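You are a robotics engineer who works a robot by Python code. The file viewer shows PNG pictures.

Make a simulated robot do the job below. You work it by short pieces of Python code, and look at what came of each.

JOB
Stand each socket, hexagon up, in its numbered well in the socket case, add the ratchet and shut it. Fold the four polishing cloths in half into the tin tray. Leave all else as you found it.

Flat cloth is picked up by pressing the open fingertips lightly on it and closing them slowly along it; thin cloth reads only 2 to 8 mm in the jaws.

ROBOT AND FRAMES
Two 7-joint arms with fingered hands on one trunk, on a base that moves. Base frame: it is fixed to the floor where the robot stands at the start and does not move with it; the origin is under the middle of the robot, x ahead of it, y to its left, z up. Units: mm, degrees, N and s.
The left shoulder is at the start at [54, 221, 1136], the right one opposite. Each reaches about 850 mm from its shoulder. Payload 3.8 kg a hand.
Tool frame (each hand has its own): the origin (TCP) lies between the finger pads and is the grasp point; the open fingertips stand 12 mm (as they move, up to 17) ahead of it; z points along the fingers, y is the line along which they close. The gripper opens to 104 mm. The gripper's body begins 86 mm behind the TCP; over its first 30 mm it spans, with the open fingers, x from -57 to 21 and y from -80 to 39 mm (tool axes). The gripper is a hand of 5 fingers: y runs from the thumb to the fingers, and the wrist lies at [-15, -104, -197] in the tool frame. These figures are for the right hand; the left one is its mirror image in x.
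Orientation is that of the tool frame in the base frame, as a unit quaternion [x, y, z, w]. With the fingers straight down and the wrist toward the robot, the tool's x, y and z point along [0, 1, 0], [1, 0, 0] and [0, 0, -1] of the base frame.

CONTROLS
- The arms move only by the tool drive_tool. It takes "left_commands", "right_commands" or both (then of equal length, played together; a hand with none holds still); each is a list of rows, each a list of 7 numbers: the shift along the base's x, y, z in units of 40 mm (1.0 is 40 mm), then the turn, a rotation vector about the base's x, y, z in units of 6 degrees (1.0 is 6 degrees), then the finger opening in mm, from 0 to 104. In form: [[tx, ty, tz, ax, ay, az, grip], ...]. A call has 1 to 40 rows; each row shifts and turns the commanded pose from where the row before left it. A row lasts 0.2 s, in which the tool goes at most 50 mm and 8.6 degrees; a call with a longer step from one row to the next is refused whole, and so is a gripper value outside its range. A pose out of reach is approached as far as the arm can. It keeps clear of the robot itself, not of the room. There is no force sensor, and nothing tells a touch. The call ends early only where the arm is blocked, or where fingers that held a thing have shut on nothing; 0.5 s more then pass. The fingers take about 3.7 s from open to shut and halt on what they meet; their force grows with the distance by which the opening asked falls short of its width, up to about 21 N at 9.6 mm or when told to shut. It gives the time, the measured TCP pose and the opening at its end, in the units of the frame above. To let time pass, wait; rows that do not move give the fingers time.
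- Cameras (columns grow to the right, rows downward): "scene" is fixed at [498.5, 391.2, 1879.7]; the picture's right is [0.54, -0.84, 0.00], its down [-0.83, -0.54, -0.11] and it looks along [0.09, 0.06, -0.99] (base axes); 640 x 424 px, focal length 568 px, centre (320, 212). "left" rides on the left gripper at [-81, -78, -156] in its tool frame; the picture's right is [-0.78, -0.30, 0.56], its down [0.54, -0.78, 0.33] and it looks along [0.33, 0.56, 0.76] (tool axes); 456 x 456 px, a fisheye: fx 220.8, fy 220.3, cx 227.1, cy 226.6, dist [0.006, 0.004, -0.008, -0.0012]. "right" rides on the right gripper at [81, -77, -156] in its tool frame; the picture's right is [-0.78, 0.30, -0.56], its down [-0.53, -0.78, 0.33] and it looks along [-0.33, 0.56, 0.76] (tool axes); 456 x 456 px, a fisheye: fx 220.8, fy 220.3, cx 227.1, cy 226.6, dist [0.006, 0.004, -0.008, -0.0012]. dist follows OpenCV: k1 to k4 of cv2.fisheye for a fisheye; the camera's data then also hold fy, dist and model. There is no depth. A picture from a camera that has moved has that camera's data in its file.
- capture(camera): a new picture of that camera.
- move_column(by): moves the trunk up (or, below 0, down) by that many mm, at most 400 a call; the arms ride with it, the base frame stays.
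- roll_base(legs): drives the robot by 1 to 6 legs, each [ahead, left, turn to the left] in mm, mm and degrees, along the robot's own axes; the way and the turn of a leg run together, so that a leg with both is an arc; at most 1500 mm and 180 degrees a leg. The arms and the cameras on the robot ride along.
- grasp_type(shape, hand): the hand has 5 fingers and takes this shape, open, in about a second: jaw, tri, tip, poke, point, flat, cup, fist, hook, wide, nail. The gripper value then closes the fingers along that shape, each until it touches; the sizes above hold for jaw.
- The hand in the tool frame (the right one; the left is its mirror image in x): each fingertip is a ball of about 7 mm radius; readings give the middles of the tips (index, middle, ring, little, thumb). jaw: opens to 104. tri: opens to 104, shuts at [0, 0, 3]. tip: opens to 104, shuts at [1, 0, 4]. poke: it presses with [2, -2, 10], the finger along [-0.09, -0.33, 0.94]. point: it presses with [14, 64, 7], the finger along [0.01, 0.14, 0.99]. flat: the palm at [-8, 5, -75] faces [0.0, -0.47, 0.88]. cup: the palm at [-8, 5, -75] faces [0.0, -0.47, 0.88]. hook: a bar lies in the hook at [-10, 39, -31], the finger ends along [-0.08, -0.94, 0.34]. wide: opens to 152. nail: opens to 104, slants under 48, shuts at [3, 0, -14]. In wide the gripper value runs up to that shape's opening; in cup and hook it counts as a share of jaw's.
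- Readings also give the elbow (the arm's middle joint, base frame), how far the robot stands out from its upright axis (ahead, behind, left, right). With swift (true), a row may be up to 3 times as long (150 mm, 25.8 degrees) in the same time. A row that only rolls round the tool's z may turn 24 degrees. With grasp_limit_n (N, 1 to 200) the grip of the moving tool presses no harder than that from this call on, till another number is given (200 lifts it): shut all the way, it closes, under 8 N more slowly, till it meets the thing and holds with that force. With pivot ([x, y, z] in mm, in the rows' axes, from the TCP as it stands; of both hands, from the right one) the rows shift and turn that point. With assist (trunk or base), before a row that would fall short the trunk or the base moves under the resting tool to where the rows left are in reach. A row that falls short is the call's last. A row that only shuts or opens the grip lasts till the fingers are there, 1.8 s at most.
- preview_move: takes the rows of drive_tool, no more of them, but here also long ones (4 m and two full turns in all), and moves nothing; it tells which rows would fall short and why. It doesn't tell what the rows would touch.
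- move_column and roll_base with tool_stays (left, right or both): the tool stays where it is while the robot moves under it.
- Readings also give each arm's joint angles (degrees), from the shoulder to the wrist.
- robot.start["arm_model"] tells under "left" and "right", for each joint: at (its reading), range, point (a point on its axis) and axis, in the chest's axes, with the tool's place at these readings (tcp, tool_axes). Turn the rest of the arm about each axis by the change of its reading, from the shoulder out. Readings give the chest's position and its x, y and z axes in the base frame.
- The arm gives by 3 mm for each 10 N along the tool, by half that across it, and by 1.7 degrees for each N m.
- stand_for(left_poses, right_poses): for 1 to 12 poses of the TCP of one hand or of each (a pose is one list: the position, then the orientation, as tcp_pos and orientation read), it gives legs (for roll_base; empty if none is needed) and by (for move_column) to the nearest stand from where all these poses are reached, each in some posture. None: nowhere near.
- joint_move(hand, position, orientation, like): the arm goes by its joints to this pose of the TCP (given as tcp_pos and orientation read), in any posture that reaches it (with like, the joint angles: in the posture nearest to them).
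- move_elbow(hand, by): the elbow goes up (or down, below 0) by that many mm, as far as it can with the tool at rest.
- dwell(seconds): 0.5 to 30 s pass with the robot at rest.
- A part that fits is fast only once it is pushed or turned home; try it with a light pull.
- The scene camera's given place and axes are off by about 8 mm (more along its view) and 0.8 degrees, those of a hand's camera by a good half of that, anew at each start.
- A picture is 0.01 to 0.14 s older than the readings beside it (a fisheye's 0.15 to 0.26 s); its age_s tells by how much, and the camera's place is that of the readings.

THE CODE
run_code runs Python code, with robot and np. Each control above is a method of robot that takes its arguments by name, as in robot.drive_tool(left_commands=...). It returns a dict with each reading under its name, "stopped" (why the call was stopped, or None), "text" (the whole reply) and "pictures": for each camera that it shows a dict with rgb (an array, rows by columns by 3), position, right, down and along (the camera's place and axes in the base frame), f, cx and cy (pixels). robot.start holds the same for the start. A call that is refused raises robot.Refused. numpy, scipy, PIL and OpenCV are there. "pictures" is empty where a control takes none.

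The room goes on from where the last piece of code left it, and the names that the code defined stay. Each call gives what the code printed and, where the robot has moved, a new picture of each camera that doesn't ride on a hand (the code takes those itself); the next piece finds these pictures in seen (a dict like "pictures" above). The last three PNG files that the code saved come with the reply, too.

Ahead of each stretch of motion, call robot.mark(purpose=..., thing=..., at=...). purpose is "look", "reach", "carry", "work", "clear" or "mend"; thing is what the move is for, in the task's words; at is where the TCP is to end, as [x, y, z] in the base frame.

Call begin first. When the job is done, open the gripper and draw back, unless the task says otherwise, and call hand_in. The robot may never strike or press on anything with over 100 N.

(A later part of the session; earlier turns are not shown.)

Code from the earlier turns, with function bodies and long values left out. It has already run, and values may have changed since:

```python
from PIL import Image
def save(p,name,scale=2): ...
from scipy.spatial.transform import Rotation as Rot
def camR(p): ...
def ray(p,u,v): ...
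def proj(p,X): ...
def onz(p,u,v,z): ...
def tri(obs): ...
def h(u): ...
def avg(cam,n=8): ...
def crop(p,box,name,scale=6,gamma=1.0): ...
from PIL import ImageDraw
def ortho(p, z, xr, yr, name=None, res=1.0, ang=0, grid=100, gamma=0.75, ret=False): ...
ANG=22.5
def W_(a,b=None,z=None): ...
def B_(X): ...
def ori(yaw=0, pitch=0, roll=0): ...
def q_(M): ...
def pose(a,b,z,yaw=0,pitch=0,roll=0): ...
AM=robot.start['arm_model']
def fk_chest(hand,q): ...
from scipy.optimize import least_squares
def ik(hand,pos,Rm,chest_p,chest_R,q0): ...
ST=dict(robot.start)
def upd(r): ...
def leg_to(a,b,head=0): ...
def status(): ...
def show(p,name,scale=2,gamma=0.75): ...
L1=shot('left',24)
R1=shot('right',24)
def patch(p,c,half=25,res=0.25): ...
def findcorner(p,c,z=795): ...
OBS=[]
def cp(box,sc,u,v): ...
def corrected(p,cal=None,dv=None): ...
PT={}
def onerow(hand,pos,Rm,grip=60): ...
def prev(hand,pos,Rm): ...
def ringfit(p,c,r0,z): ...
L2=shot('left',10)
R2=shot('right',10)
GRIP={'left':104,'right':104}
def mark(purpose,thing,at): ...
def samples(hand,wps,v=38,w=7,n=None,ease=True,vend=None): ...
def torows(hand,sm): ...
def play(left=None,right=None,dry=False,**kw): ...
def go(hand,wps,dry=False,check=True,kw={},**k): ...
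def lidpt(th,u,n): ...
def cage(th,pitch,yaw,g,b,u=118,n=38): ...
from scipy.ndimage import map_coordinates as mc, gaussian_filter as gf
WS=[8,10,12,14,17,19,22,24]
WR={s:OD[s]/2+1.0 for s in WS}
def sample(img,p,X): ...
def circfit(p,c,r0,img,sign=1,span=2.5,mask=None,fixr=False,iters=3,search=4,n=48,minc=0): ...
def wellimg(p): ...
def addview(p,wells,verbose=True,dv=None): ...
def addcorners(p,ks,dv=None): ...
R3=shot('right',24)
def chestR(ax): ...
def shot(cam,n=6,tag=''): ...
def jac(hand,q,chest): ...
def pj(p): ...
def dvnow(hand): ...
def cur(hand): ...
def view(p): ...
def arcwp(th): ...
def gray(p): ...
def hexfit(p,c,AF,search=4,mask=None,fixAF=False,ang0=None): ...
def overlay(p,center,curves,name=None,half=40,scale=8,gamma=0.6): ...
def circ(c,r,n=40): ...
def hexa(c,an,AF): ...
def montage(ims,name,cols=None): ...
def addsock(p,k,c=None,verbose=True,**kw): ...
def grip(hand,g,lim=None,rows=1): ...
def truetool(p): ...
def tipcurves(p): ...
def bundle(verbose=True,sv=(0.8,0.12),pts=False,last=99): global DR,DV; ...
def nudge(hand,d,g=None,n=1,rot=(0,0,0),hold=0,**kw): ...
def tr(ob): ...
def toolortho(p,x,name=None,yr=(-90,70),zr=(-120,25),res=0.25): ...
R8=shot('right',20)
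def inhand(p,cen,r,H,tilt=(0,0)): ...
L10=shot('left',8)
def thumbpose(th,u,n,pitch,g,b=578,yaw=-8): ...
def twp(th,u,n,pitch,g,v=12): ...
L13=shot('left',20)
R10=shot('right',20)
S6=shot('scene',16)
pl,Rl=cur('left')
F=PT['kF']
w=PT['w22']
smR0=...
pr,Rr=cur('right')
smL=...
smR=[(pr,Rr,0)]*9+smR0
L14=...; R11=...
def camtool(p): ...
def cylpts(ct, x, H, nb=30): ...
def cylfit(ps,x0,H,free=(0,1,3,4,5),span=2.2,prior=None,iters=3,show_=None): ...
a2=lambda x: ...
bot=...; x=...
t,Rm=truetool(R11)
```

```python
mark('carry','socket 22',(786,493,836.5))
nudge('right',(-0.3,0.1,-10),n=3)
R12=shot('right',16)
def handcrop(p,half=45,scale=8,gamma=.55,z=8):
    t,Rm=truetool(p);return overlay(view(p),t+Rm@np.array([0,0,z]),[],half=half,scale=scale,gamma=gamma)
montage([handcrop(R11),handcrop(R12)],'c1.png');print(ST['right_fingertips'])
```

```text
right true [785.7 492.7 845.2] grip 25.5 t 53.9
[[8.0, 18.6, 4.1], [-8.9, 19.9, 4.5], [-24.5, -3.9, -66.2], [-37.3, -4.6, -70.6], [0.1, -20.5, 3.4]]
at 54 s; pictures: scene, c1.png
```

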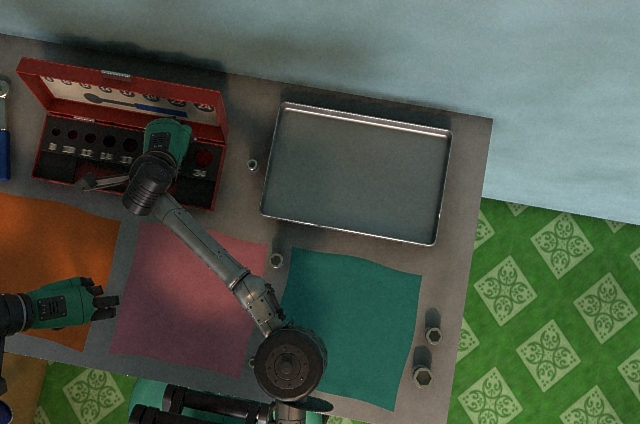

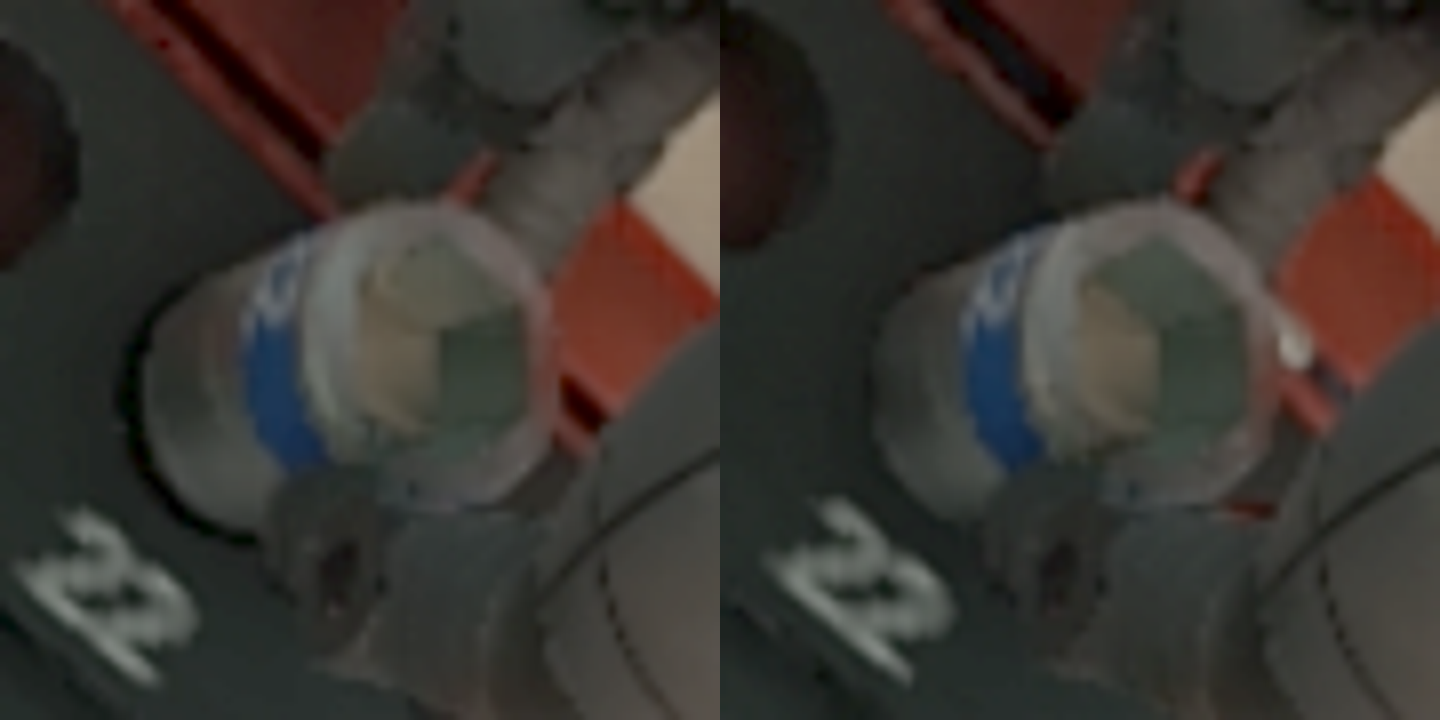

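```python
pr,_=cur('right');F=PT['kF'].copy();print(F,truetool(L14)[0],cur('left')[0])
def resid(p): return truetool(p)[0]-cur(p['cam'])[0]
dl=resid(L14)
smR=samples('right',[(pr+[0,0,-8.6],None,0,3)],ease=False)
smL=samples('left',[(np.array([F[0],F[1],F[2]-5.5])-dl,ori(-68,0),31,14)])
play(left=smL,right=smR);print(cur('right')[0],cur('left')[0])
R13=shot('right',10);L15=shot('left',16)
t,Rm=truetool(L15);o=hexfit(view(L15),F,14.2);print(o,'in tool',Rm.T@(o[0]-t))
montage([handcrop(R13),overlay(view(L15),t,tipcurves(L15)+[(circ(F,11),'yellow'),(hexa(*o[:3]),'red')],half=45,scale=8)],'c1.png')
```

```text
[475.6 558.1 835.5] [478.  558.3 862.9] [478.1 559.  862.9]
["left joints allow a turn about the tool's z of: [190.0, 0.0]", "right joints allow a turn about the tool's z of: [40.0, -30.0]"]
[785.6 493.  838.4] [475.4 558.8 829.4]
(array([474. , 560.7, 835.5]), np.float64(0.9073259999172734), np.float64(12.610895319749881), np.float64(11.788664684122988)) in tool [-0.5 -2.2 -6.2]
at 55 s; pictures: scene, c1.png
```

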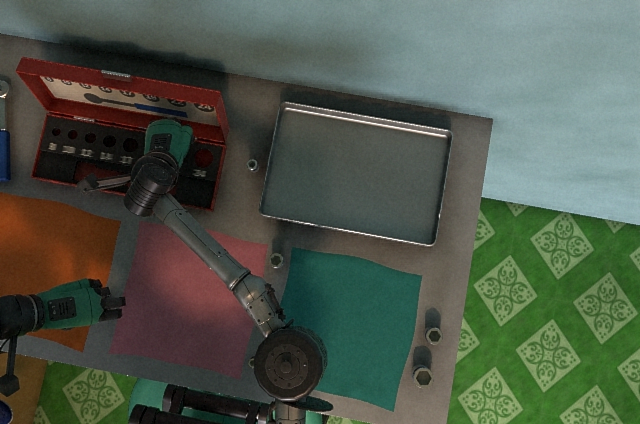

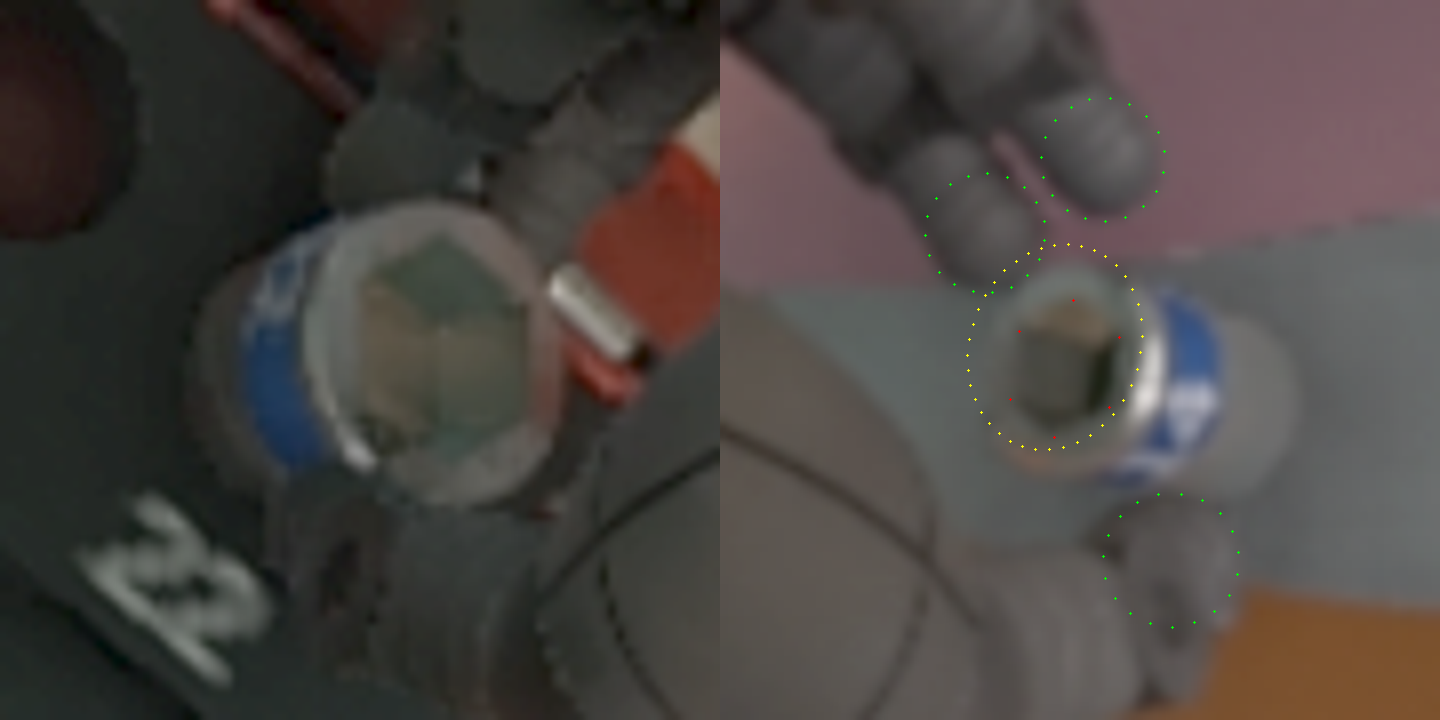

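```python
def ycen(r): rho=r+6.5;return (rho-np.sqrt(rho**2-81))/2
RAD={s:0.64*s+2.2 for s in WS}
d=o[0]-t;d[2]=0;d-=Rm@np.array([0,ycen(RAD[14]),0]);d[2]=0;print(d)
mark('reach','socket 14',F)
nudge('left',d+[0,0,0.5],g=28)
grip('left',0,6)
L16=shot('left',16)
mark('clear','socket 22',(785,493,880))
grip('right',42)
R14=shot('right',10)
x,bot=cylfit([L16],[0,ycen(RAD[14]),-5.6,0,0,RAD[14]],33.5,show_='c1.png');print(a2(x),a2(bot),cur('left')[0])
handcrop(R14).save('c2.png')
B=PT['kB']
for y in(15,30,45): 
    pr,_=cur('right');print(y);go('right',[(pr+[0,0,35],None,46,20),((740,380,900),ori(14,0),46),((620,80,900),ori(y,0),46),((B[0],B[1],872),ori(y,0),46,28),((B[0],B[1],836),ori(y,0),46,28)],dry=True)
```

```text
[-1.8  3.1  0. ]
left true [473.6 561.6 829.8] grip 28.3 t 55.7
grip 16.9 [[-8.3, 14.4, 4.4], [9.7, 16.5, 3.9], [24.4, -6.9, -58.8], [36.1, -7.9, -64.7], [0.6, -14.5, 2.2]] t 57.0
grip 41.6 [[8.6, 28.0, 3.6], [-8.7, 27.5, 4.7], [-25.5, -7.1, -56.5], [-35.8, -7.7, -62.0], [-0.8, -29.2, 3.4]] t 58.6
[ 0.94 -0.09 -5.6  -2.61  0.72 11.07] [ 1.37  1.43 27.86] [473.8 561.4 829.8]
15
24 rows: ['right hand would fall short: row 19, 20, 21 (row 19: joint 7 at its end (1 is at the shoulder); short by 23.0 mm and 0.0 degrees; another posture of the arm reaches the last pose; with assist the robot looks for a place from which the rows are in reach)']
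30
24 rows: ['right hand would fall short: row 15, 16, 17, 18, 19, 20, 22 (row 15: joint 7 at its end (1 is at the shoulder); short by 28.0 mm and 2.0 degrees; another posture of the arm reaches the last pose; with assist the robot looks for a place from which the rows are in reach)']
45
24 rows: ['right hand would fall short: row 13, 14, 15, 16, 17, 18, 19, 20, 23 (row 13: joint 7 at its end (1 is at the shoulder); short by 36.0 mm and 4.0 degrees; another posture of the arm reaches the last pose; with assist the robot looks for a place from which the rows are in reach)']
at 59 s; pictures: scene, c1.png, c2.png
```

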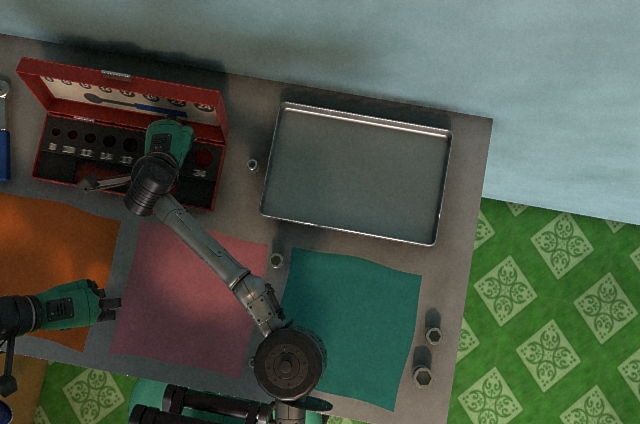

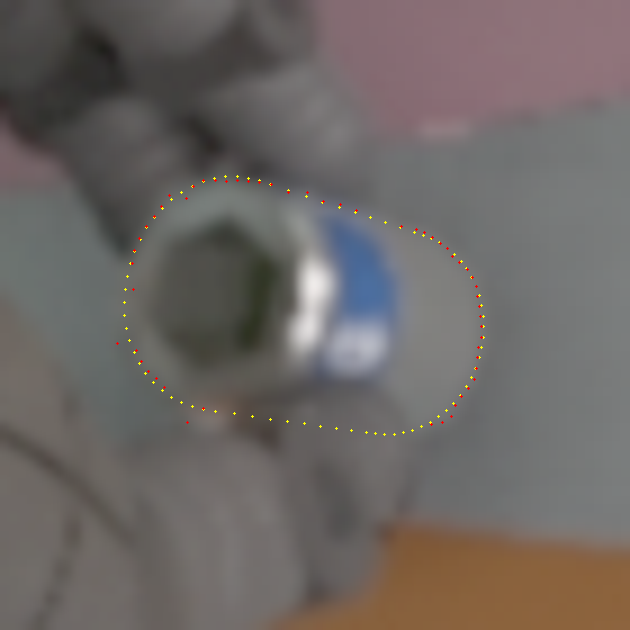

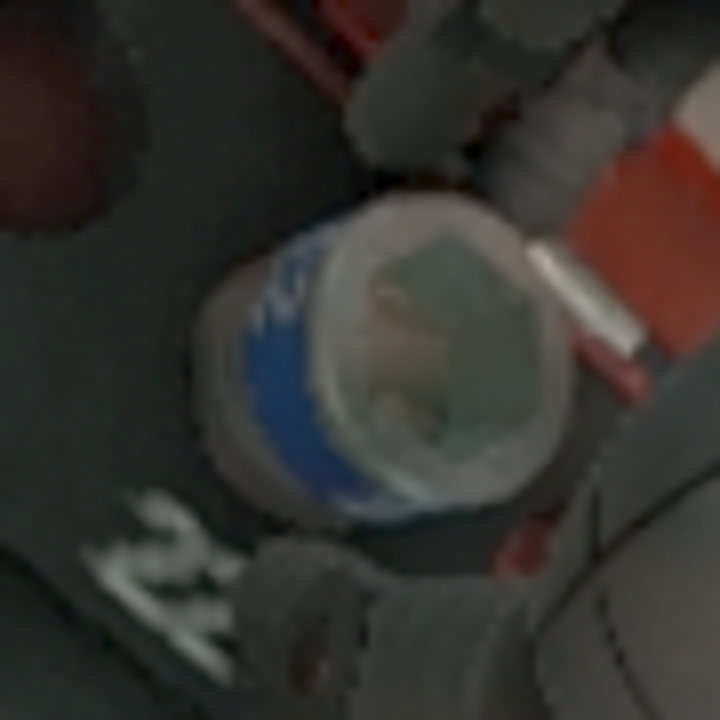

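```python
from scipy.optimize import brentq
def chest_for(a,b,head=0,col=-70):
    # column offset from the start height; bow and reach interpolated from the two measured heights
    f=col/-70.;bow=8.8+5.7*f;Rz=Rot.from_euler('z',ANG+head,degrees=True).as_matrix()
    return W_(a,b,0)+Rz@np.array([13.4+28.5*f,-1,1142-76*f]),Rz@Rot.from_euler('y',bow,degrees=True).as_matrix()
def ik_sw(hand,pos,Rm,chest,elbz,q0):
    cp_,cR=chest;pt=cR.T@(W_(pos)-cp_);Rt=cR.T@Rm
    def f(q):
        p,Rr,pts,_=fk_chest(hand,q)
        return np.r_[p-pt,Rot.from_matrix(Rr@Rt.T).as_rotvec()*300,0.1*((cR@pts[3]+cp_)[2]-elbz),0.002*(q-q0)]
    r=least_squares(f,q0);q=r.x;rg=np.array(AM[hand]['range'])
    mar=np.minimum(q-rg[:,0],rg[:,1]-q);pts=fk_chest(hand,q)[2]
    return q,round(float(np.linalg.norm(r.fun[:6])),1),round(float(mar.min())),int(mar.argmin())+1,B_(cR@pts[3]+cp_)
qR=np.array([90,40,-80,110,-115,65,-130.]);qL=np.array([80,40,-60,100,70,-70,20.])
for (a,b,col) in((115,380,-70),(115,490,-70),(100,490,-40)):
    ch=chest_for(a,b,0,col);print('stand',a,b,col)
    for nm,hand,pos,ys in(('B','right',(470,-31,836),(-45,-20,5)),('A','right',(545,-38,833),(-30,-10)),('w24','right',(786,442,838),(0,)),('w19','right',(785,540,835),(10,)),('w17','right',(785,584,835),(15,)),('E','right',(623,266,833),(0,)),('G','left',(789,345,829),(-25,)),('C','left',(396,203,824),(-70,)),('ratchet','left',(752,830,814),(-75,))):
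        for y in ys:
            q,e,m,j,el=ik_sw(hand,np.array(pos,float),ori(y,0),ch,1070,qR if hand=='right' else qL);print('  ',nm,y,np.round(q),'err',e,'margin',m,'j',j,np.round(el))
```

```text
stand 115 380 -70
   B -45 [  97.  116.  -89.  148. -131.   78.  -96.] err 0.0 margin -4 j 4 [  95. -118. 1070.]
   B -20 [  99.  125.  -91.  146. -121.   57. -130.] err 0.0 margin -2 j 4 [  52.  -98. 1070.]
   B 5 [  99.  127.  -91.  139.  -98.   47. -171.] err 0.0 margin 1 j 7 [  42.  -92. 1070.]
   A -30 [  92.  105.  -84.  134. -126.   66. -111.] err 0.0 margin 10 j 4 [ 148. -132. 1070.]
   A -10 [  95.  110.  -87.  131. -115.   53. -139.] err 0.0 margin 13 j 4 [ 126. -127. 1070.]
   w24 0 [ 108.    5. -100.   65. -117.   66. -112.] err 0.0 margin 28 j 2 [ 489.  163. 1070.]
   w19 10 [ 109.  -15. -107.   41. -103.   57. -125.] err 0.0 margin 8 j 2 [ 470.  260. 1070.]
   w17 15 [ 112.  -38. -174.   15.  -20.   47. -148.] err 2.6 margin -27 j 3 [ 427.  338. 1055.]
   E 0 [ 110.   52. -100.  126. -128.   75.  -99.] err 0.0 margin 18 j 4 [ 399.  -53. 1070.]
   G -25 [ 108.   15. -101.   70.   75.  -50.   38.] err 0.0 margin 38 j 2 [ 485.  647. 1070.]
   C -70 [108.   8. -98. 124.  58. -58.  57.] err 0.0 margin 20 j 4 [ 488.  611. 1070.]
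   ratchet -75 [  97.   37.  -64.   10.  104.  -94. -101.] err 14.1 margin 8 j 4 [ 445.  752. 1037.]
stand 115 490 -70
   B -45 [  99.  124.  -91.  133. -124.   64. -116.] err 0.0 margin 11 j 4 [  59.    8. 1070.]
   B -20 [  99.  128.  -91.  128. -107.   49. -153.] err 0.0 margin 16 j 4 [  41.   19. 1070.]
   B 5 [  99.  126.  -91.  119.  -80.   48. -196.] err 0.0 margin -24 j 7 [  48.   15. 1070.]
   A -30 [  95.  111.  -87.  119. -117.   55. -132.] err 0.0 margin 25 j 4 [ 121.  -16. 1070.]
   A -10 [  96.  112.  -88.  114.  -99.   47. -164.] err 0.0 margin 8 j 7 [ 113.  -14. 1070.]
   w24 0 [ 108.   24.  -99.   80. -119.   65. -115.] err 0.0 margin 45 j 5 [ 473.  174. 1070.]
   w19 10 [ 108.   10. -100.   69. -114.   60. -122.] err 0.0 margin 33 j 2 [ 488.  246. 1070.]
   w17 15 [ 108.    3. -101.   61. -110.   57. -127.] err 0.0 margin 26 j 2 [ 488.  284. 1070.]
   E 0 [ 115.   72. -107.  128. -125.   64. -114.] err 0.0 margin 16 j 4 [ 311.   -2. 1070.]
   G -25 [ 109.   -7. -106.   47.   83.  -49.   37.] err 0.0 margin 16 j 2 [ 481.  644. 1070.]
   C -70 [108. -13. -97. 100.  62. -56.  54.] err 0.0 margin 10 j 2 [ 473.  617. 1070.]
   ratchet -75 [ 111.   46. -115.   48.  145.  -72.  -86.] err 0.0 margin 19 j 5 [ 417.  902. 1070.]
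stand 100 490 -40
   B -45 [ 109.  118. -106.  128. -132.   66. -115.] err 0.0 margin 16 j 4 [  60.   -4. 1070.]
   B -20 [ 108.  122. -104.  124. -115.   51. -150.] err 0.0 margin 20 j 4 [  40.    5. 1070.]
   B 5 [ 108.  121. -103.  115.  -88.   48. -193.] err 0.0 margin -21 j 7 [  45.    2. 1070.]
   A -30 [ 114.  105. -110.  114. -123.   56. -131.] err 0.0 margin 30 j 4 [ 121.  -21. 1070.]
   A -10 [ 113.  107. -109.  109. -106.   48. -163.] err 0.0 margin 9 j 7 [ 113.  -20. 1070.]
   w24 0 [  98.   20.  -94.   71. -123.   62. -120.] err 0.0 margin 41 j 5 [ 452.  194. 1070.]
   w19 10 [  99.    6.  -95.   58. -118.   58. -128.] err 0.0 margin 29 j 2 [ 461.  268. 1070.]
   w17 15 [  99.   -2.  -96.   48. -114.   55. -135.] err 0.0 margin 21 j 2 [ 458.  310. 1070.]
   E 0 [  94.   69.  -91.  122. -130.   64. -117.] err 0.0 margin 22 j 4 [ 301.    7. 1070.]
   G -25 [  99.  -17. -106.   25.   89.  -46.   23.] err 0.0 margin 6 j 2 [ 439.  598. 1070.]
   C -70 [ 99. -11. -99.  96.  59. -54.  49.] err 0.0 margin 12 j 2 [ 448.  624. 1070.]
   ratchet -75 [ 101.   33. -118.   24.  154.  -78.  -95.] err 0.0 margin 10 j 5 [ 428.  846. 1070.]
at 59 s; pictures: none, as the robot has not moved
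```

```python
crop(L10,(0,190,110,300),'c1.png',9,0.7);crop(L2,(220,340,440,456),'c2.png',6,0.6)
for nm,(u,v) in {'shelf top a':(0,405),'shelf top b':(95,462),'shelf top c':(140,478),'box top':(143,480),'box2':(180,488)}.items():
    o_,d_=ray(view(L10),h(u),h(v));o_=B_(o_);d_=B_(d_);print(nm,a2(d_),'at b=1230',o_+d_*(1230-o_[1])/d_[1],'at b=950',o_+d_*(950-o_[1])/d_[1])
print('box rim far right',tr([(view(L1),h(641),h(747)),(view(L2),h(633),h(761))]))
for z in(0,200,350): print(z,[B_(onz(view(L2),h(u),h(v),z)).round() for u,v in[(660,729),(712,866),(633,761),(467,806)]],[B_(onz(view(L1),h(u),h(v),z)).round() for u,v in[(657,716),(715,853),(641,747),(742,851)]])
```

```text
shelf top a [-0.92  0.37  0.13] at b=1230 [-245.4 1230.  1130.2] at b=950 [ 440.9  950.  1030.7]
shelf top b [-0.93  0.35 -0.11] at b=1230 [-334.5 1230.   829.3] at b=950 [407.6 950.  918.2]
shelf top c [-0.91  0.35 -0.22] at b=1230 [-324.1 1230.   693. ] at b=950 [411.5 950.  867.2]
box top [-0.91  0.35 -0.22] at b=1230 [-330.4 1230.   681.5] at b=950 [409.2 950.  862.9]
box2 [-0.89  0.35 -0.3 ] at b=1230 [-290.5 1230.   579.4] at b=950 [424.1 950.  824.7]
box rim far right (array([269.4, 960.4, 487.2]), [0.2, 0.2])
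0 [array([ 219., 1009.,    0.]), array([-235., 1002.,    0.]), array([ 162., 1104.,    0.]), array([ 152., 1631.,    0.])] [array([ 240., 1018.,    0.]), array([-237.,  998.,    0.]), array([ 173., 1089.,    0.]), array([-267.,  927.,    0.])]
200 [array([253., 967., 200.]), array([-123.,  960.,  200.]), array([ 206., 1045.,  200.]), array([ 198., 1481.,  200.])] [array([269., 977., 200.]), array([-131.,  960.,  200.]), array([ 213., 1036.,  200.]), array([-156.,  900.,  200.])]
350 [array([279., 935., 350.]), array([-39., 929., 350.]), array([ 239., 1001.,  350.]), array([ 232., 1369.,  350.])] [array([290., 946., 350.]), array([-51., 932., 350.]), array([242., 997., 350.]), array([-73., 881., 350.])]
at 59 s; pictures: c1.png, c2.png
```

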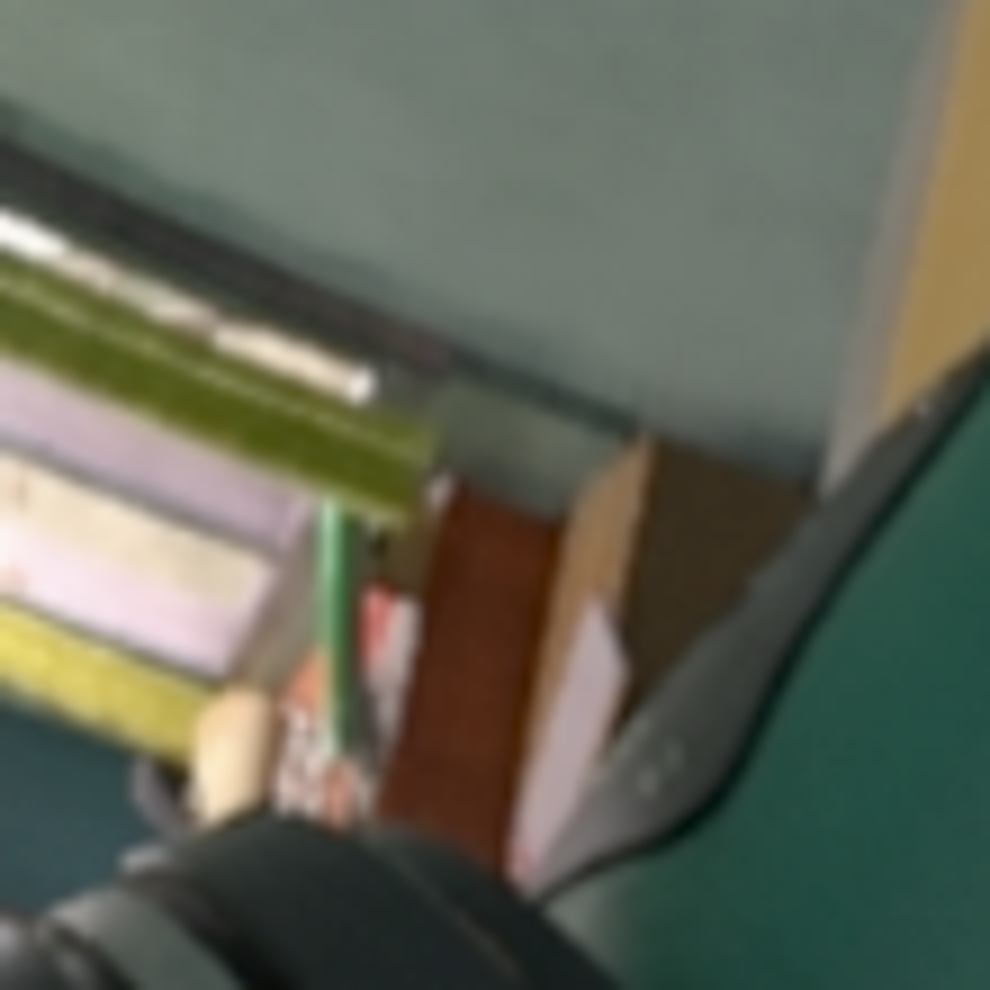

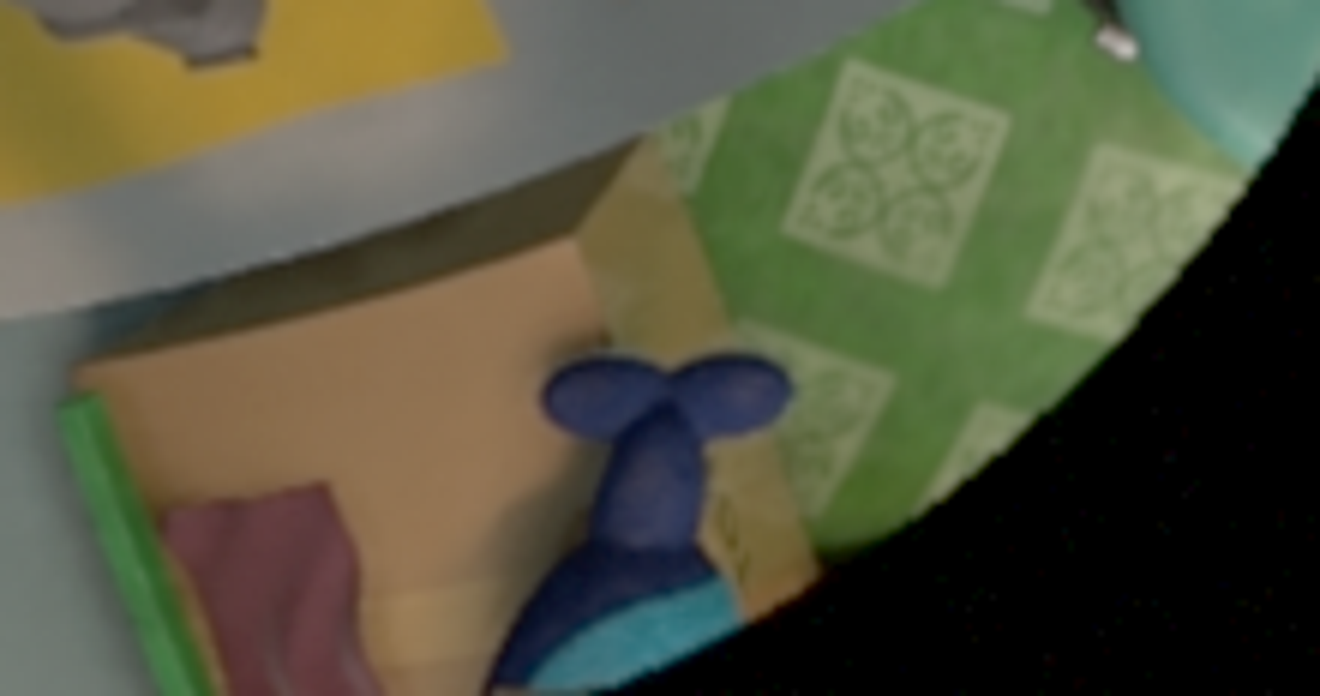

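```python
pr,_=cur('right');pl,_=cur('left')
smR=samples('right',[(pr+[0,0,32],None,46,18),((735,400,900),ori(5,0),48),((680,260,905),ori(-5,0),48)])
smL=samples('left',[(pl+[0,0,30],None,0,15),((560,545,890),ori(-42,0),0),((640,520,895),ori(-20,0),0)])
assert play(left=smL,right=smR,dry=True)
w=PT['w14'];mark('carry','socket 14',(w[0],w[1],833))
play(left=smL,right=smR)
r=upd(robot.roll_base(legs=[leg_to(115,490)]));status()
B=PT['kB']
smR=samples('right',[((590,120,900),ori(-18,0),48),((B[0]+4,B[1]+6,885),ori(-28,0),48),((B[0],B[1],872),ori(-28,0),48,14)])
smL=samples('left',[((760,w[1],872),ori(-5,0),0),((w[0]-1,w[1]-1.3,851),ori(-5,0),0,14)])
assert play(left=smL,right=smR,dry=True)
play(left=smL,right=smR);status()
L17=shot('left',24);R15=shot('right',16);show(L17,'c1.png');show(R15,'c2.png')
x,bot=cylfit([L17],[0.5,ycen(RAD[14]),-5.6,0,0,RAD[14]],33.5,show_='c3.png');print(a2(x),a2(bot))
```

```text
11 rows: ['every row is in reach']
["left joints allow a turn about the tool's z of: [200.0, -150.0]", "right joints allow a turn about the tool's z of: [300.0, -50.0]"]
t 63.2 base [111.2 489.6] -0.2 chest [ 156.6  487.2 1065.8] bow 14.5
left [636.2 626.4 896.8] yaw/pitch/roll [-20.6  -0.1   0.2] grip 16.1 tri q [ 80.1  56.3 -56.2 122.5  61.7 -79.5  39.4] elb [369.2 938.3 994.9]
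right [679.2 367.  900.4] yaw/pitch/roll [-4.9  0.1 -0.1] grip 48.1 tri q [ 114.4   46.6  -93.9  112.9 -117.9   79.1 -105.8] elb [ 413.    74.7 1091.9]
15 rows: ['every row is in reach']
["left joints allow a turn about the tool's z of: [90.0, -100.0]", "right joints allow a turn about the tool's z of: [80.0, -10.0]"]
t 66.6 base [111.3 489.5] -0.2 chest [ 155.4  487.8 1068.7] bow 14.3
left [781.7 621.8 852.9] yaw/pitch/roll [-5.7  0.2 -0. ] grip 16.1 tri q [ 83.5  35.9 -62.7  87.9  48.3 -74.8  40.8] elb [434.3 858.2 982.1]
right [471.2 -32.4 868.8] yaw/pitch/roll [-27.8  -0.4  -0.3] grip 48.1 tri q [ 116.3  126.6  -95.7  129.7 -112.7   66.5 -146.3] elb [  46.5   15.4 1025.1]
[ 2.49  0.88 -5.6  -1.33 -3.48 11.08] [ 0.46  1.66 27.83]
at 67 s; pictures: scene, c1.png, c2.png, c3.png
```

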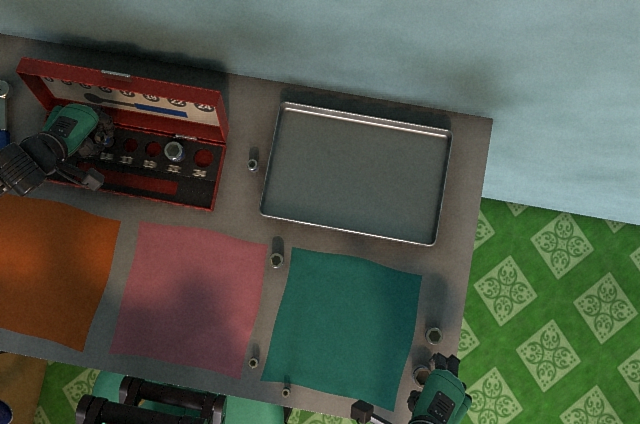

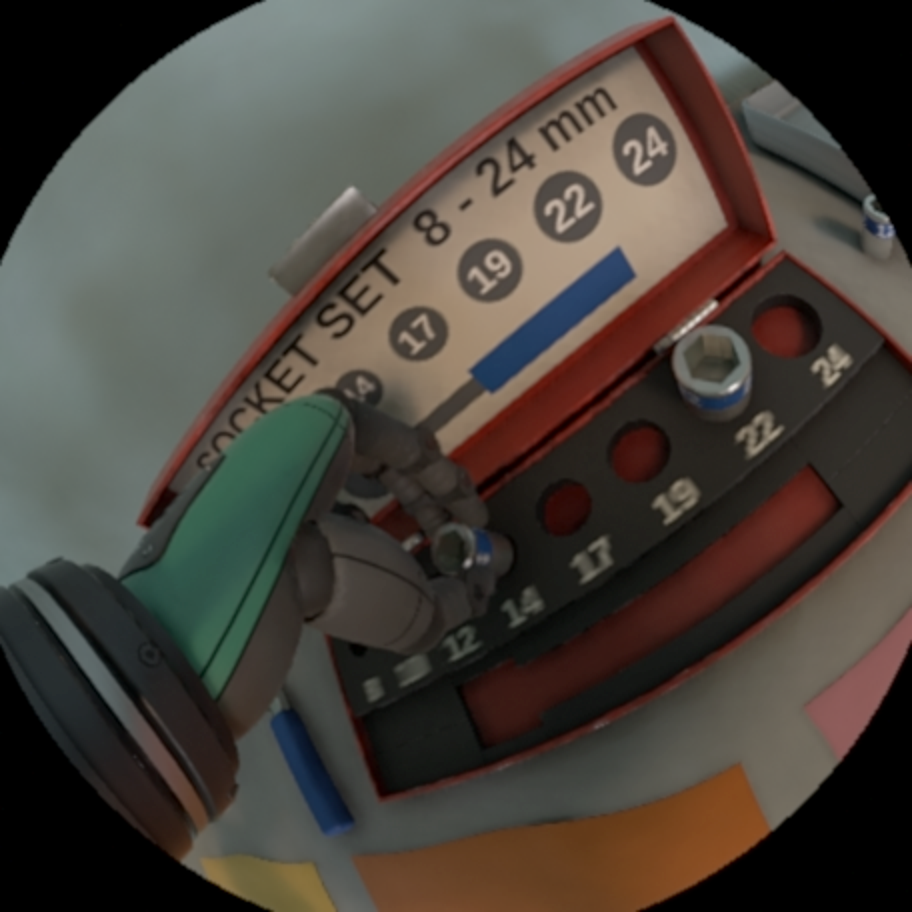

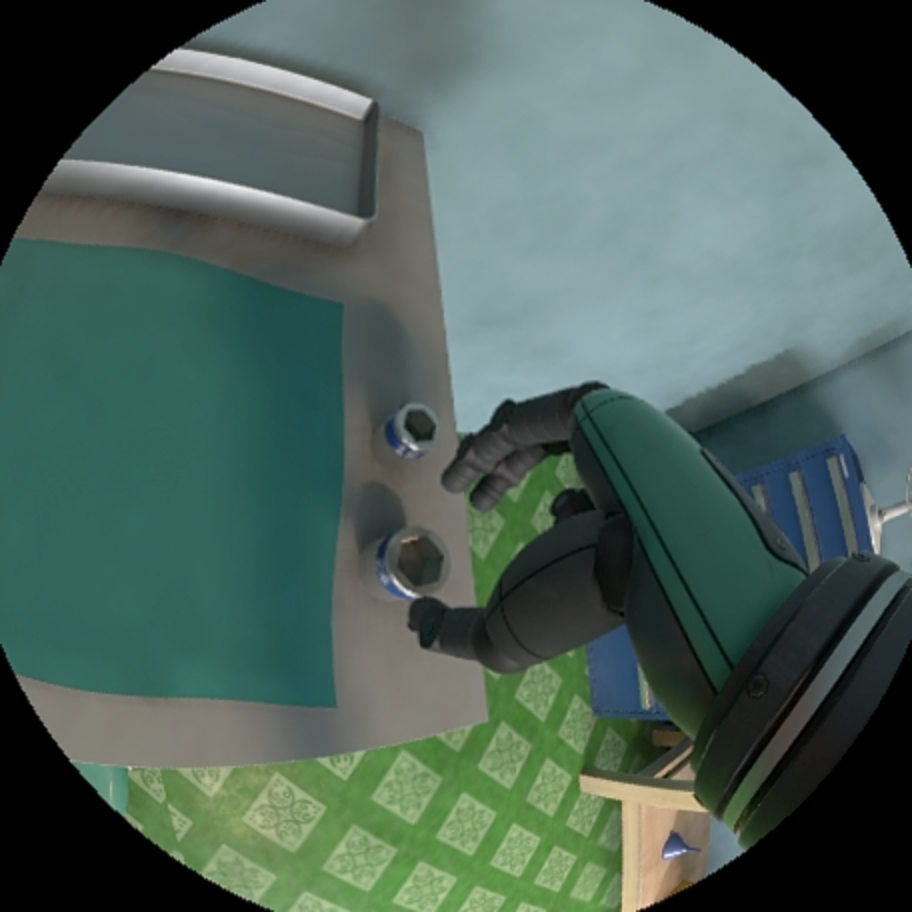

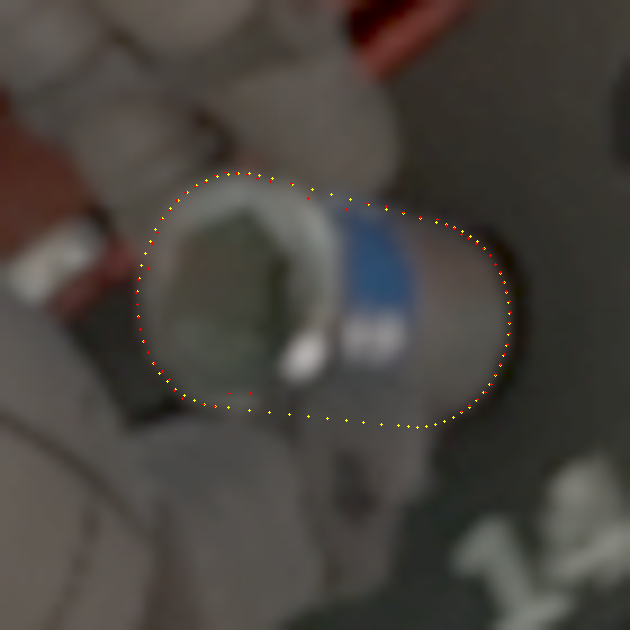

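```python
def labelfit(p,s):
    q=view(p);c=PT[f'n{s}'].copy();e1=np.array([-0.012,1,0]);e2=np.array([np.cos(np.radians(74.8)),0,np.sin(np.radians(74.8))])
    g=p['rgb'].astype(float).mean(-1);th=np.linspace(0,2*np.pi,40,endpoint=False);D=np.cos(th)[:,None]*e1+np.sin(th)[:,None]*e2;r=WR0[s]
    gs=np.arange(-6,6.1,.75);off=np.array([i*e1+j*e2 for i in gs for j in gs])
    sc=sample(g,q,c+off[:,None]+D*(r+1.5))-sample(g,q,c+off[:,None]+D*(r-1.5));c=c+off[sc.mean(1).argmax()]
    for it in range(2):
        t=np.arange(-2.5,2.51,.1);pr=sample(g,q,c+D[:,None]*(r+t)[None,:,None]);gr=np.maximum(gf(np.gradient(pr,axis=1),(0,2)),0);gr=np.maximum(gr-.4*gr.max(1,keepdims=True),0)
        e=(gr*t).sum(1)/np.maximum(gr.sum(1),1e-9);Pp=np.stack([np.cos(th),np.sin(th)],-1)*(r+e)[:,None]
        rs=least_squares(lambda x:np.linalg.norm(Pp-x[:2],axis=1)-x[2],[0,0,r],loss='soft_l1',f_scale=.3);c=c+rs.x[0]*e1+rs.x[1]*e2;r=rs.x[2]
    OBS[:]=[x for x in OBS if not(x[0]==p['id'] and x[1]==f'n{s}')];OBS.append((p['id'],f'n{s}',*proj(q,W_(c)),0.25))
    return np.round(c-PT[f'n{s}'],1),round(r,1),round(float(np.median(np.abs(rs.fun))),2)
WR0=dict(zip(WS,[7.6,8.9,10.2,11.6,13.6,15,16.9,18.3]));WR.update(WR0)
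for p,ss in((R3,WS[2:]),(R1,WS[2:]),(R2,WS[2:]),(R10,WS[3:]),(R11,WS[:6]),(L17,WS[4:]),(L2,WS[3:])): print(p['id'],[labelfit(p,s) for s in ss])
addview(L17,[17,19,24]);addcorners(L17,'o_fr o_fl p_fl')
addsock(R15,'A');addsock(R15,'B');addcorners(R15,'g_fr g_nr')
bundle(last=3)
def wellarc(p,s):
    q=view(p);d=B_(q['position'])-PT[f'w{s}'];ph=np.arctan2(d[1],d[0])
    return circfit(q,PT[f'w{s}'],WR0[s],wellimg(p),mask=lambda th:np.cos(th-ph)>0.25,search=0,span=1.0,fixr=True)
t,Rm=truetool(L17);print('tool',a2(t),'bottom',a2(t+Rm@bot),'well',a2(PT['w14']),wellarc(L17,14))
print('axis',a2(np.degrees((Rm@Rot.from_rotvec(np.radians([x[3],x[4],0])).as_matrix())[:2,2])),L17['tips'][[0,1,4]])
print('B',PT['kB'],hexfit(view(R15),PT['kB'],24.2),truetool(R15)[0])
montage([handcrop(L16,35,9),handcrop(L17,35,9)],'c1.png')
```

```text
10 [(array([-0. ,  0.1, -0.1]), np.float64(10.8), 0.08), (array([-0. ,  0.3, -0.2]), np.float64(12.1), 0.14), (array([-0.2,  0.3, -0.7]), np.float64(14.0), 0.12), (array([-0.2,  0.1, -0.8]), np.float64(15.3), 0.11), (array([-0.3, -0.2, -1. ]), np.float64(17.4), 0.1), (array([-0.3, -0.2, -1. ]), np.float64(18.7), 0.12)]
4 [(array([ 0. , -0. ,  0.1]), np.float64(10.8), 0.16), (array([0. , 0.1, 0. ]), np.float64(12.1), 0.19), (array([-0.1,  0.2, -0.2]), np.float64(14.0), 0.13), (array([-0.1,  0.1, -0.4]), np.float64(15.4), 0.15), (array([-0.2, -0.1, -0.8]), np.float64(17.1), 0.16), (array([-0.2, -0.1, -0.9]), np.float64(18.5), 0.12)]
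7 [(array([0.1, 0.1, 0.3]), np.float64(10.9), 0.2), (array([0.1, 0.2, 0.2]), np.float64(12.2), 0.16), (array([-0. ,  0.2, -0.1]), np.float64(14.0), 0.1), (array([-0.1, -0. , -0.2]), np.float64(15.3), 0.15), (array([-0.1, -0.4, -0.3]), np.float64(17.3), 0.14), (array([-0.2, -0.4, -0.6]), np.float64(18.6), 0.1)]
36 [(array([-0.1,  2.1, -0.3]), np.float64(12.1), 0.23), (array([-0.2,  2.1, -0.6]), np.float64(14.0), 0.18), (array([-0.2,  1.7, -0.7]), np.float64(15.4), 0.12), (array([-0.3,  1.2, -1. ]), np.float64(17.3), 0.18), (array([-0.3,  0.9, -1. ]), np.float64(18.8), 0.13)]
38 [(array([ 0. , -0.1,  0.1]), np.float64(8.2), 0.08), (array([ 0. , -0.1,  0.1]), np.float64(9.5), 0.07), (array([ 0. , -0.1,  0. ]), np.float64(10.8), 0.07), (array([-0. ,  0.1, -0. ]), np.float64(12.1), 0.06), (array([-0.1, -0. , -0.3]), np.float64(14.1), 0.06), (array([-0.1, -0.2, -0.3]), np.float64(15.4), 0.09)]
45 [(array([-0.2,  0.2, -0.6]), np.float64(13.8), 0.06), (array([-0.2,  0.5, -0.7]), np.float64(15.2), 0.03), (array([-0.3,  0.7, -0.9]), np.float64(17.1), 0.06), (array([-0.3,  1.1, -1. ]), np.float64(18.4), 0.04)]
6 [(array([0. , 0. , 0.1]), np.float64(12.1), 0.24), (array([ 0. , -0.3,  0.1]), np.float64(13.8), 0.2), (array([ 0. , -0.8, -0. ]), np.float64(15.2), 0.24), (array([-0.1, -1.1, -0.3]), np.float64(17.1), 0.22), (array([-0.1, -1.1, -0.3]), np.float64(18.3), 0.22)]
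45 17 [786.5 582.2 817.5] [14.   0.2 48. ]
45 19 [786.3 537.7 817.5] [15.2  0.2 48. ]
45 24 [786.5 438.5 817.5] [18.4  0.2 48. ]
A 46 right [542.9 -37.  838.6] [ 0.2 18.5 24.7]
B 46 right [469.4 -30.2 841.4] [ 0.2 22.9 19. ]
scene [ 3.67  6.17  6.91  0.36 -0.81 -0.48] 
left [-1.7  -6.17  2.74 -0.07 -0.17 -0.24] [-0.05 -0.21 -0.18 -0.46 -0.4  -0.16  0.2 ]
right [-0.66 -3.96  1.46 -0.01  0.11 -0.34] [0.4  0.04 0.07 0.19 0.41 0.02 0.1 ]
39 left rms 0.1 [ 2.83  1.44 -1.52  0.14  0.08  0.44] res [ 0.45 -0.6  -0.02 -0.06 -0.04  0.03] []
45 left rms 0.08 [ 0.37  1.65 -2.1   0.29  0.08  0.47] res [-0.75 -0.13  0.57 -0.05 -0.09 -0.02] []
46 right rms 0.11 [ 1.43  2.75  4.48  0.43 -0.5   0.1 ] res [ 0.03  0.2   2.31  0.02 -0.05 -0.01] []
tool [782.12 623.41 850.8 ] bottom [783.85 623.84 822.97] well [785.66 624.7  817.26] (array([785.1, 624.1, 817.3]), 11.6, 0.10737938404271109, 14)
axis [ 1.08 -3.34] [[ -8.9  12.8   4.8]
 [  9.6  15.    4.1]
 [ -0.6 -14.9   2.7]]
B [469.9 -31.5 841. ] (array([469.9, -31.5, 841. ]), np.float64(0.2439520581297331), np.float64(23.2710824342673), np.float64(18.97229997928263)) [472.6 -29.6 873.3]
at 67 s; pictures: c1.png
```

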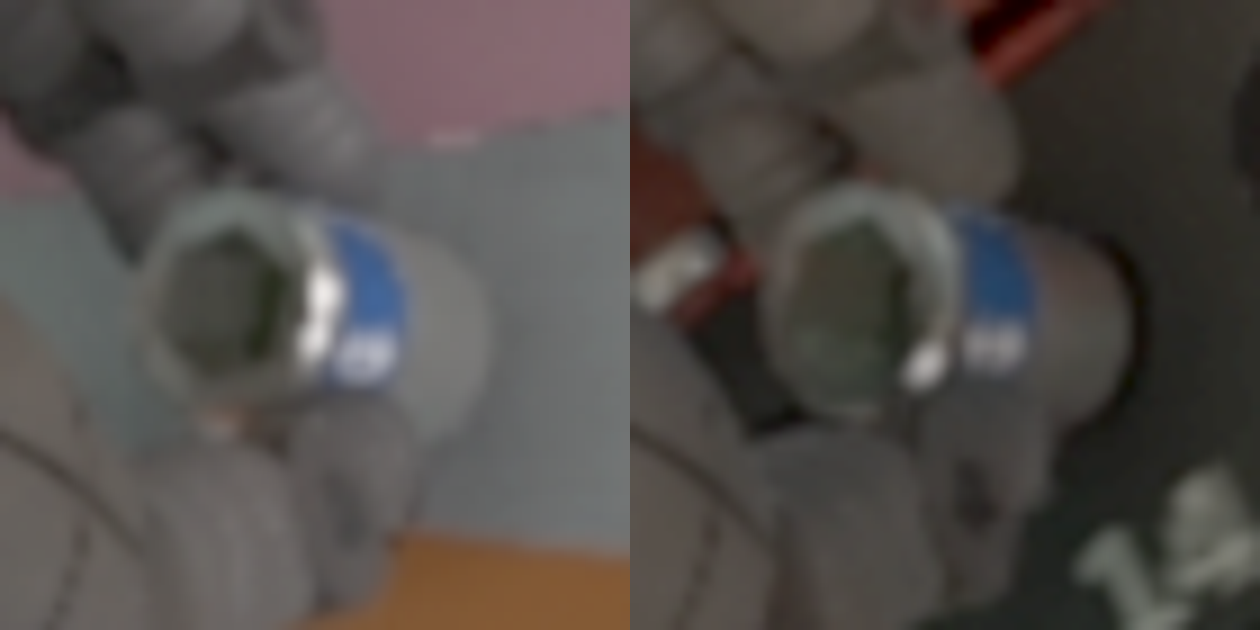

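```python
def rel(hand,steps,g=None):
    p,Rm=cur(hand);out=[];g=GRIP[hand] if g is None else g
    for s in steps: p=p+np.array(s,float);out.append((p,Rm,g))
    return out
B=PT['kB'].copy();dr=resid(R15);print(dr)
smR=samples('right',[(np.array([B[0],B[1],B[2]-6])-dr,ori(-28,0),44,12)])
smL=rel('left',[(1.2,0.2,-1.5),(0,0,-2.5),(0,0,-3),(0,0,-3)])
mark('carry','socket 14',(785,624,834))
play(left=smL,right=smR);print(cur('left')[0],cur('right')[0])
L18=shot('left',16);R16=shot('right',16)
t,Rm=truetool(R16);o=hexfit(view(R16),B+[0,0,0]-dr,24.2);print(o,'in tool',Rm.T@(o[0]-t))
montage([handcrop(L17,35,9),handcrop(L18,35,9)],'c1.png')
overlay(view(R16),t,tipcurves(R16)+[(circ(o[0],17.8),'yellow'),(hexa(*o[:3]),'red')],'c2.png',half=45,scale=8)
```

```text
[0.  0.2 2.3]
["left joints allow a turn about the tool's z of: [90.0, -100.0]", "right joints allow a turn about the tool's z of: [90.0, -10.0]"]
[784.7 622.7 840.1] [469.9 -31.3 833.1]
(array([470.6, -32.8, 838.7]), np.float64(0.2730597175488589), np.float64(23.80314967977509), np.float64(12.044119744342037)) in tool [-1.   1.4 -5.6]
at 69 s; pictures: scene, c1.png, c2.png
```

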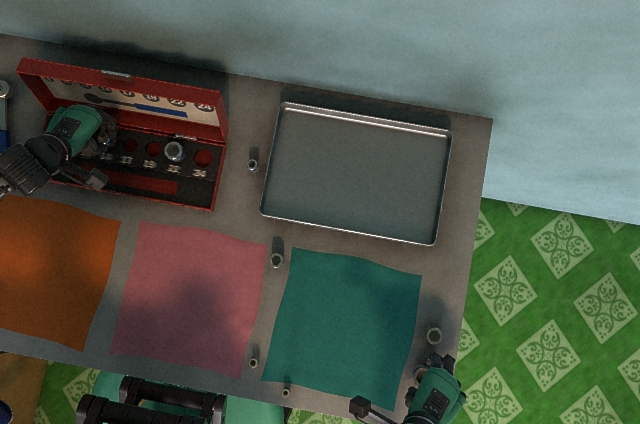

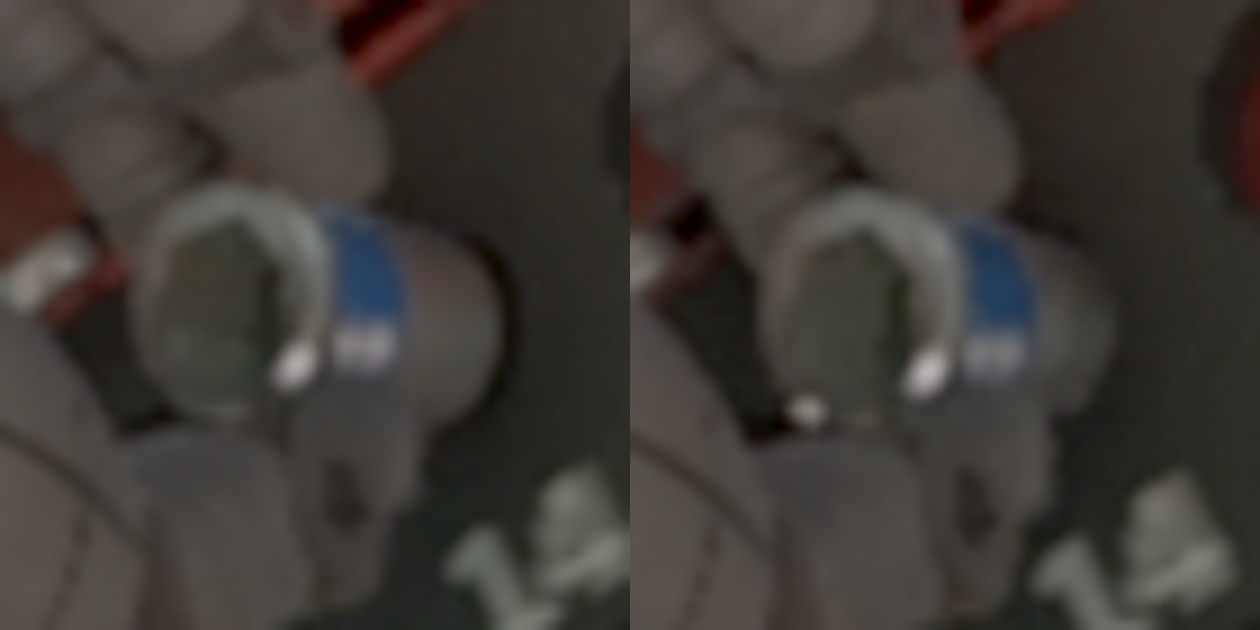

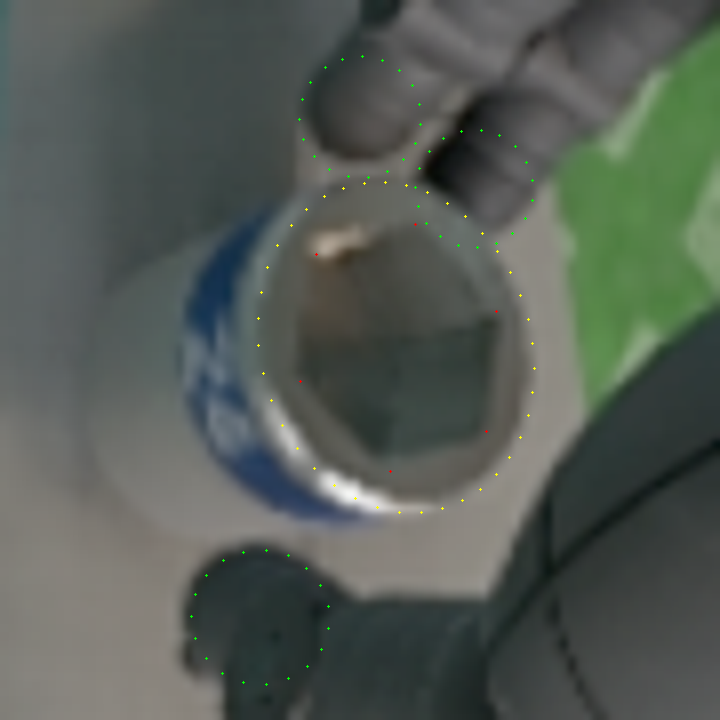

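```python
d=o[0]-t-Rm@np.array([0,ycen(RAD[24]),0]);d[2]=0
play(left=rel('left',[(0,0,-3.5),(0,0,-3.3)]),right=rel('right',[d*.6,d*.4],g=41));print(cur('left')[0])
mark('clear','socket 14',(785,624,870))
r=upd(robot.drive_tool(left_commands=[[0,0,0,0,0,0,30]],right_commands=[[0,0,0,0,0,0,0]],grasp_limit_n=7));GRIP.update(left=30,right=0)
print(ST['left_grip_width'],ST['right_grip_width'],ST['right_fingertips'])
L19=shot('left',8);R17=shot('right',16)
montage([handcrop(L19,40,8),handcrop(R17,40,8)],'c1.png')
D=PT['kD'];pl,_=cur('left')
for y in(-55,-70,-85):
    wps=[(pl+[0,0,32],None,28,18),((700,520,890),ori(y*.35,0),28),((520,320,885),ori(y*.9,0),28),((D[0],D[1],862),ori(y,0),28,25),((D[0],D[1],827),ori(y,0),28,25)]
    go('left',wps,dry=True)
```

```text
["left joints allow a turn about the tool's z of: [90.0, -100.0]", "right joints allow a turn about the tool's z of: [90.0, -10.0]"]
[784.4 622.9 833.7]
29.3 28.3 [[7.5, 22.3, 4.0], [-8.9, 20.8, 3.8], [-25.6, -7.1, -60.0], [-35.9, -7.4, -66.0], [0.3, -23.2, 3.5]]
20 rows: ['every row is in reach']
20 rows: ['every row is in reach']
20 rows: ['every row is in reach']
at 71 s; pictures: scene, c1.png
```

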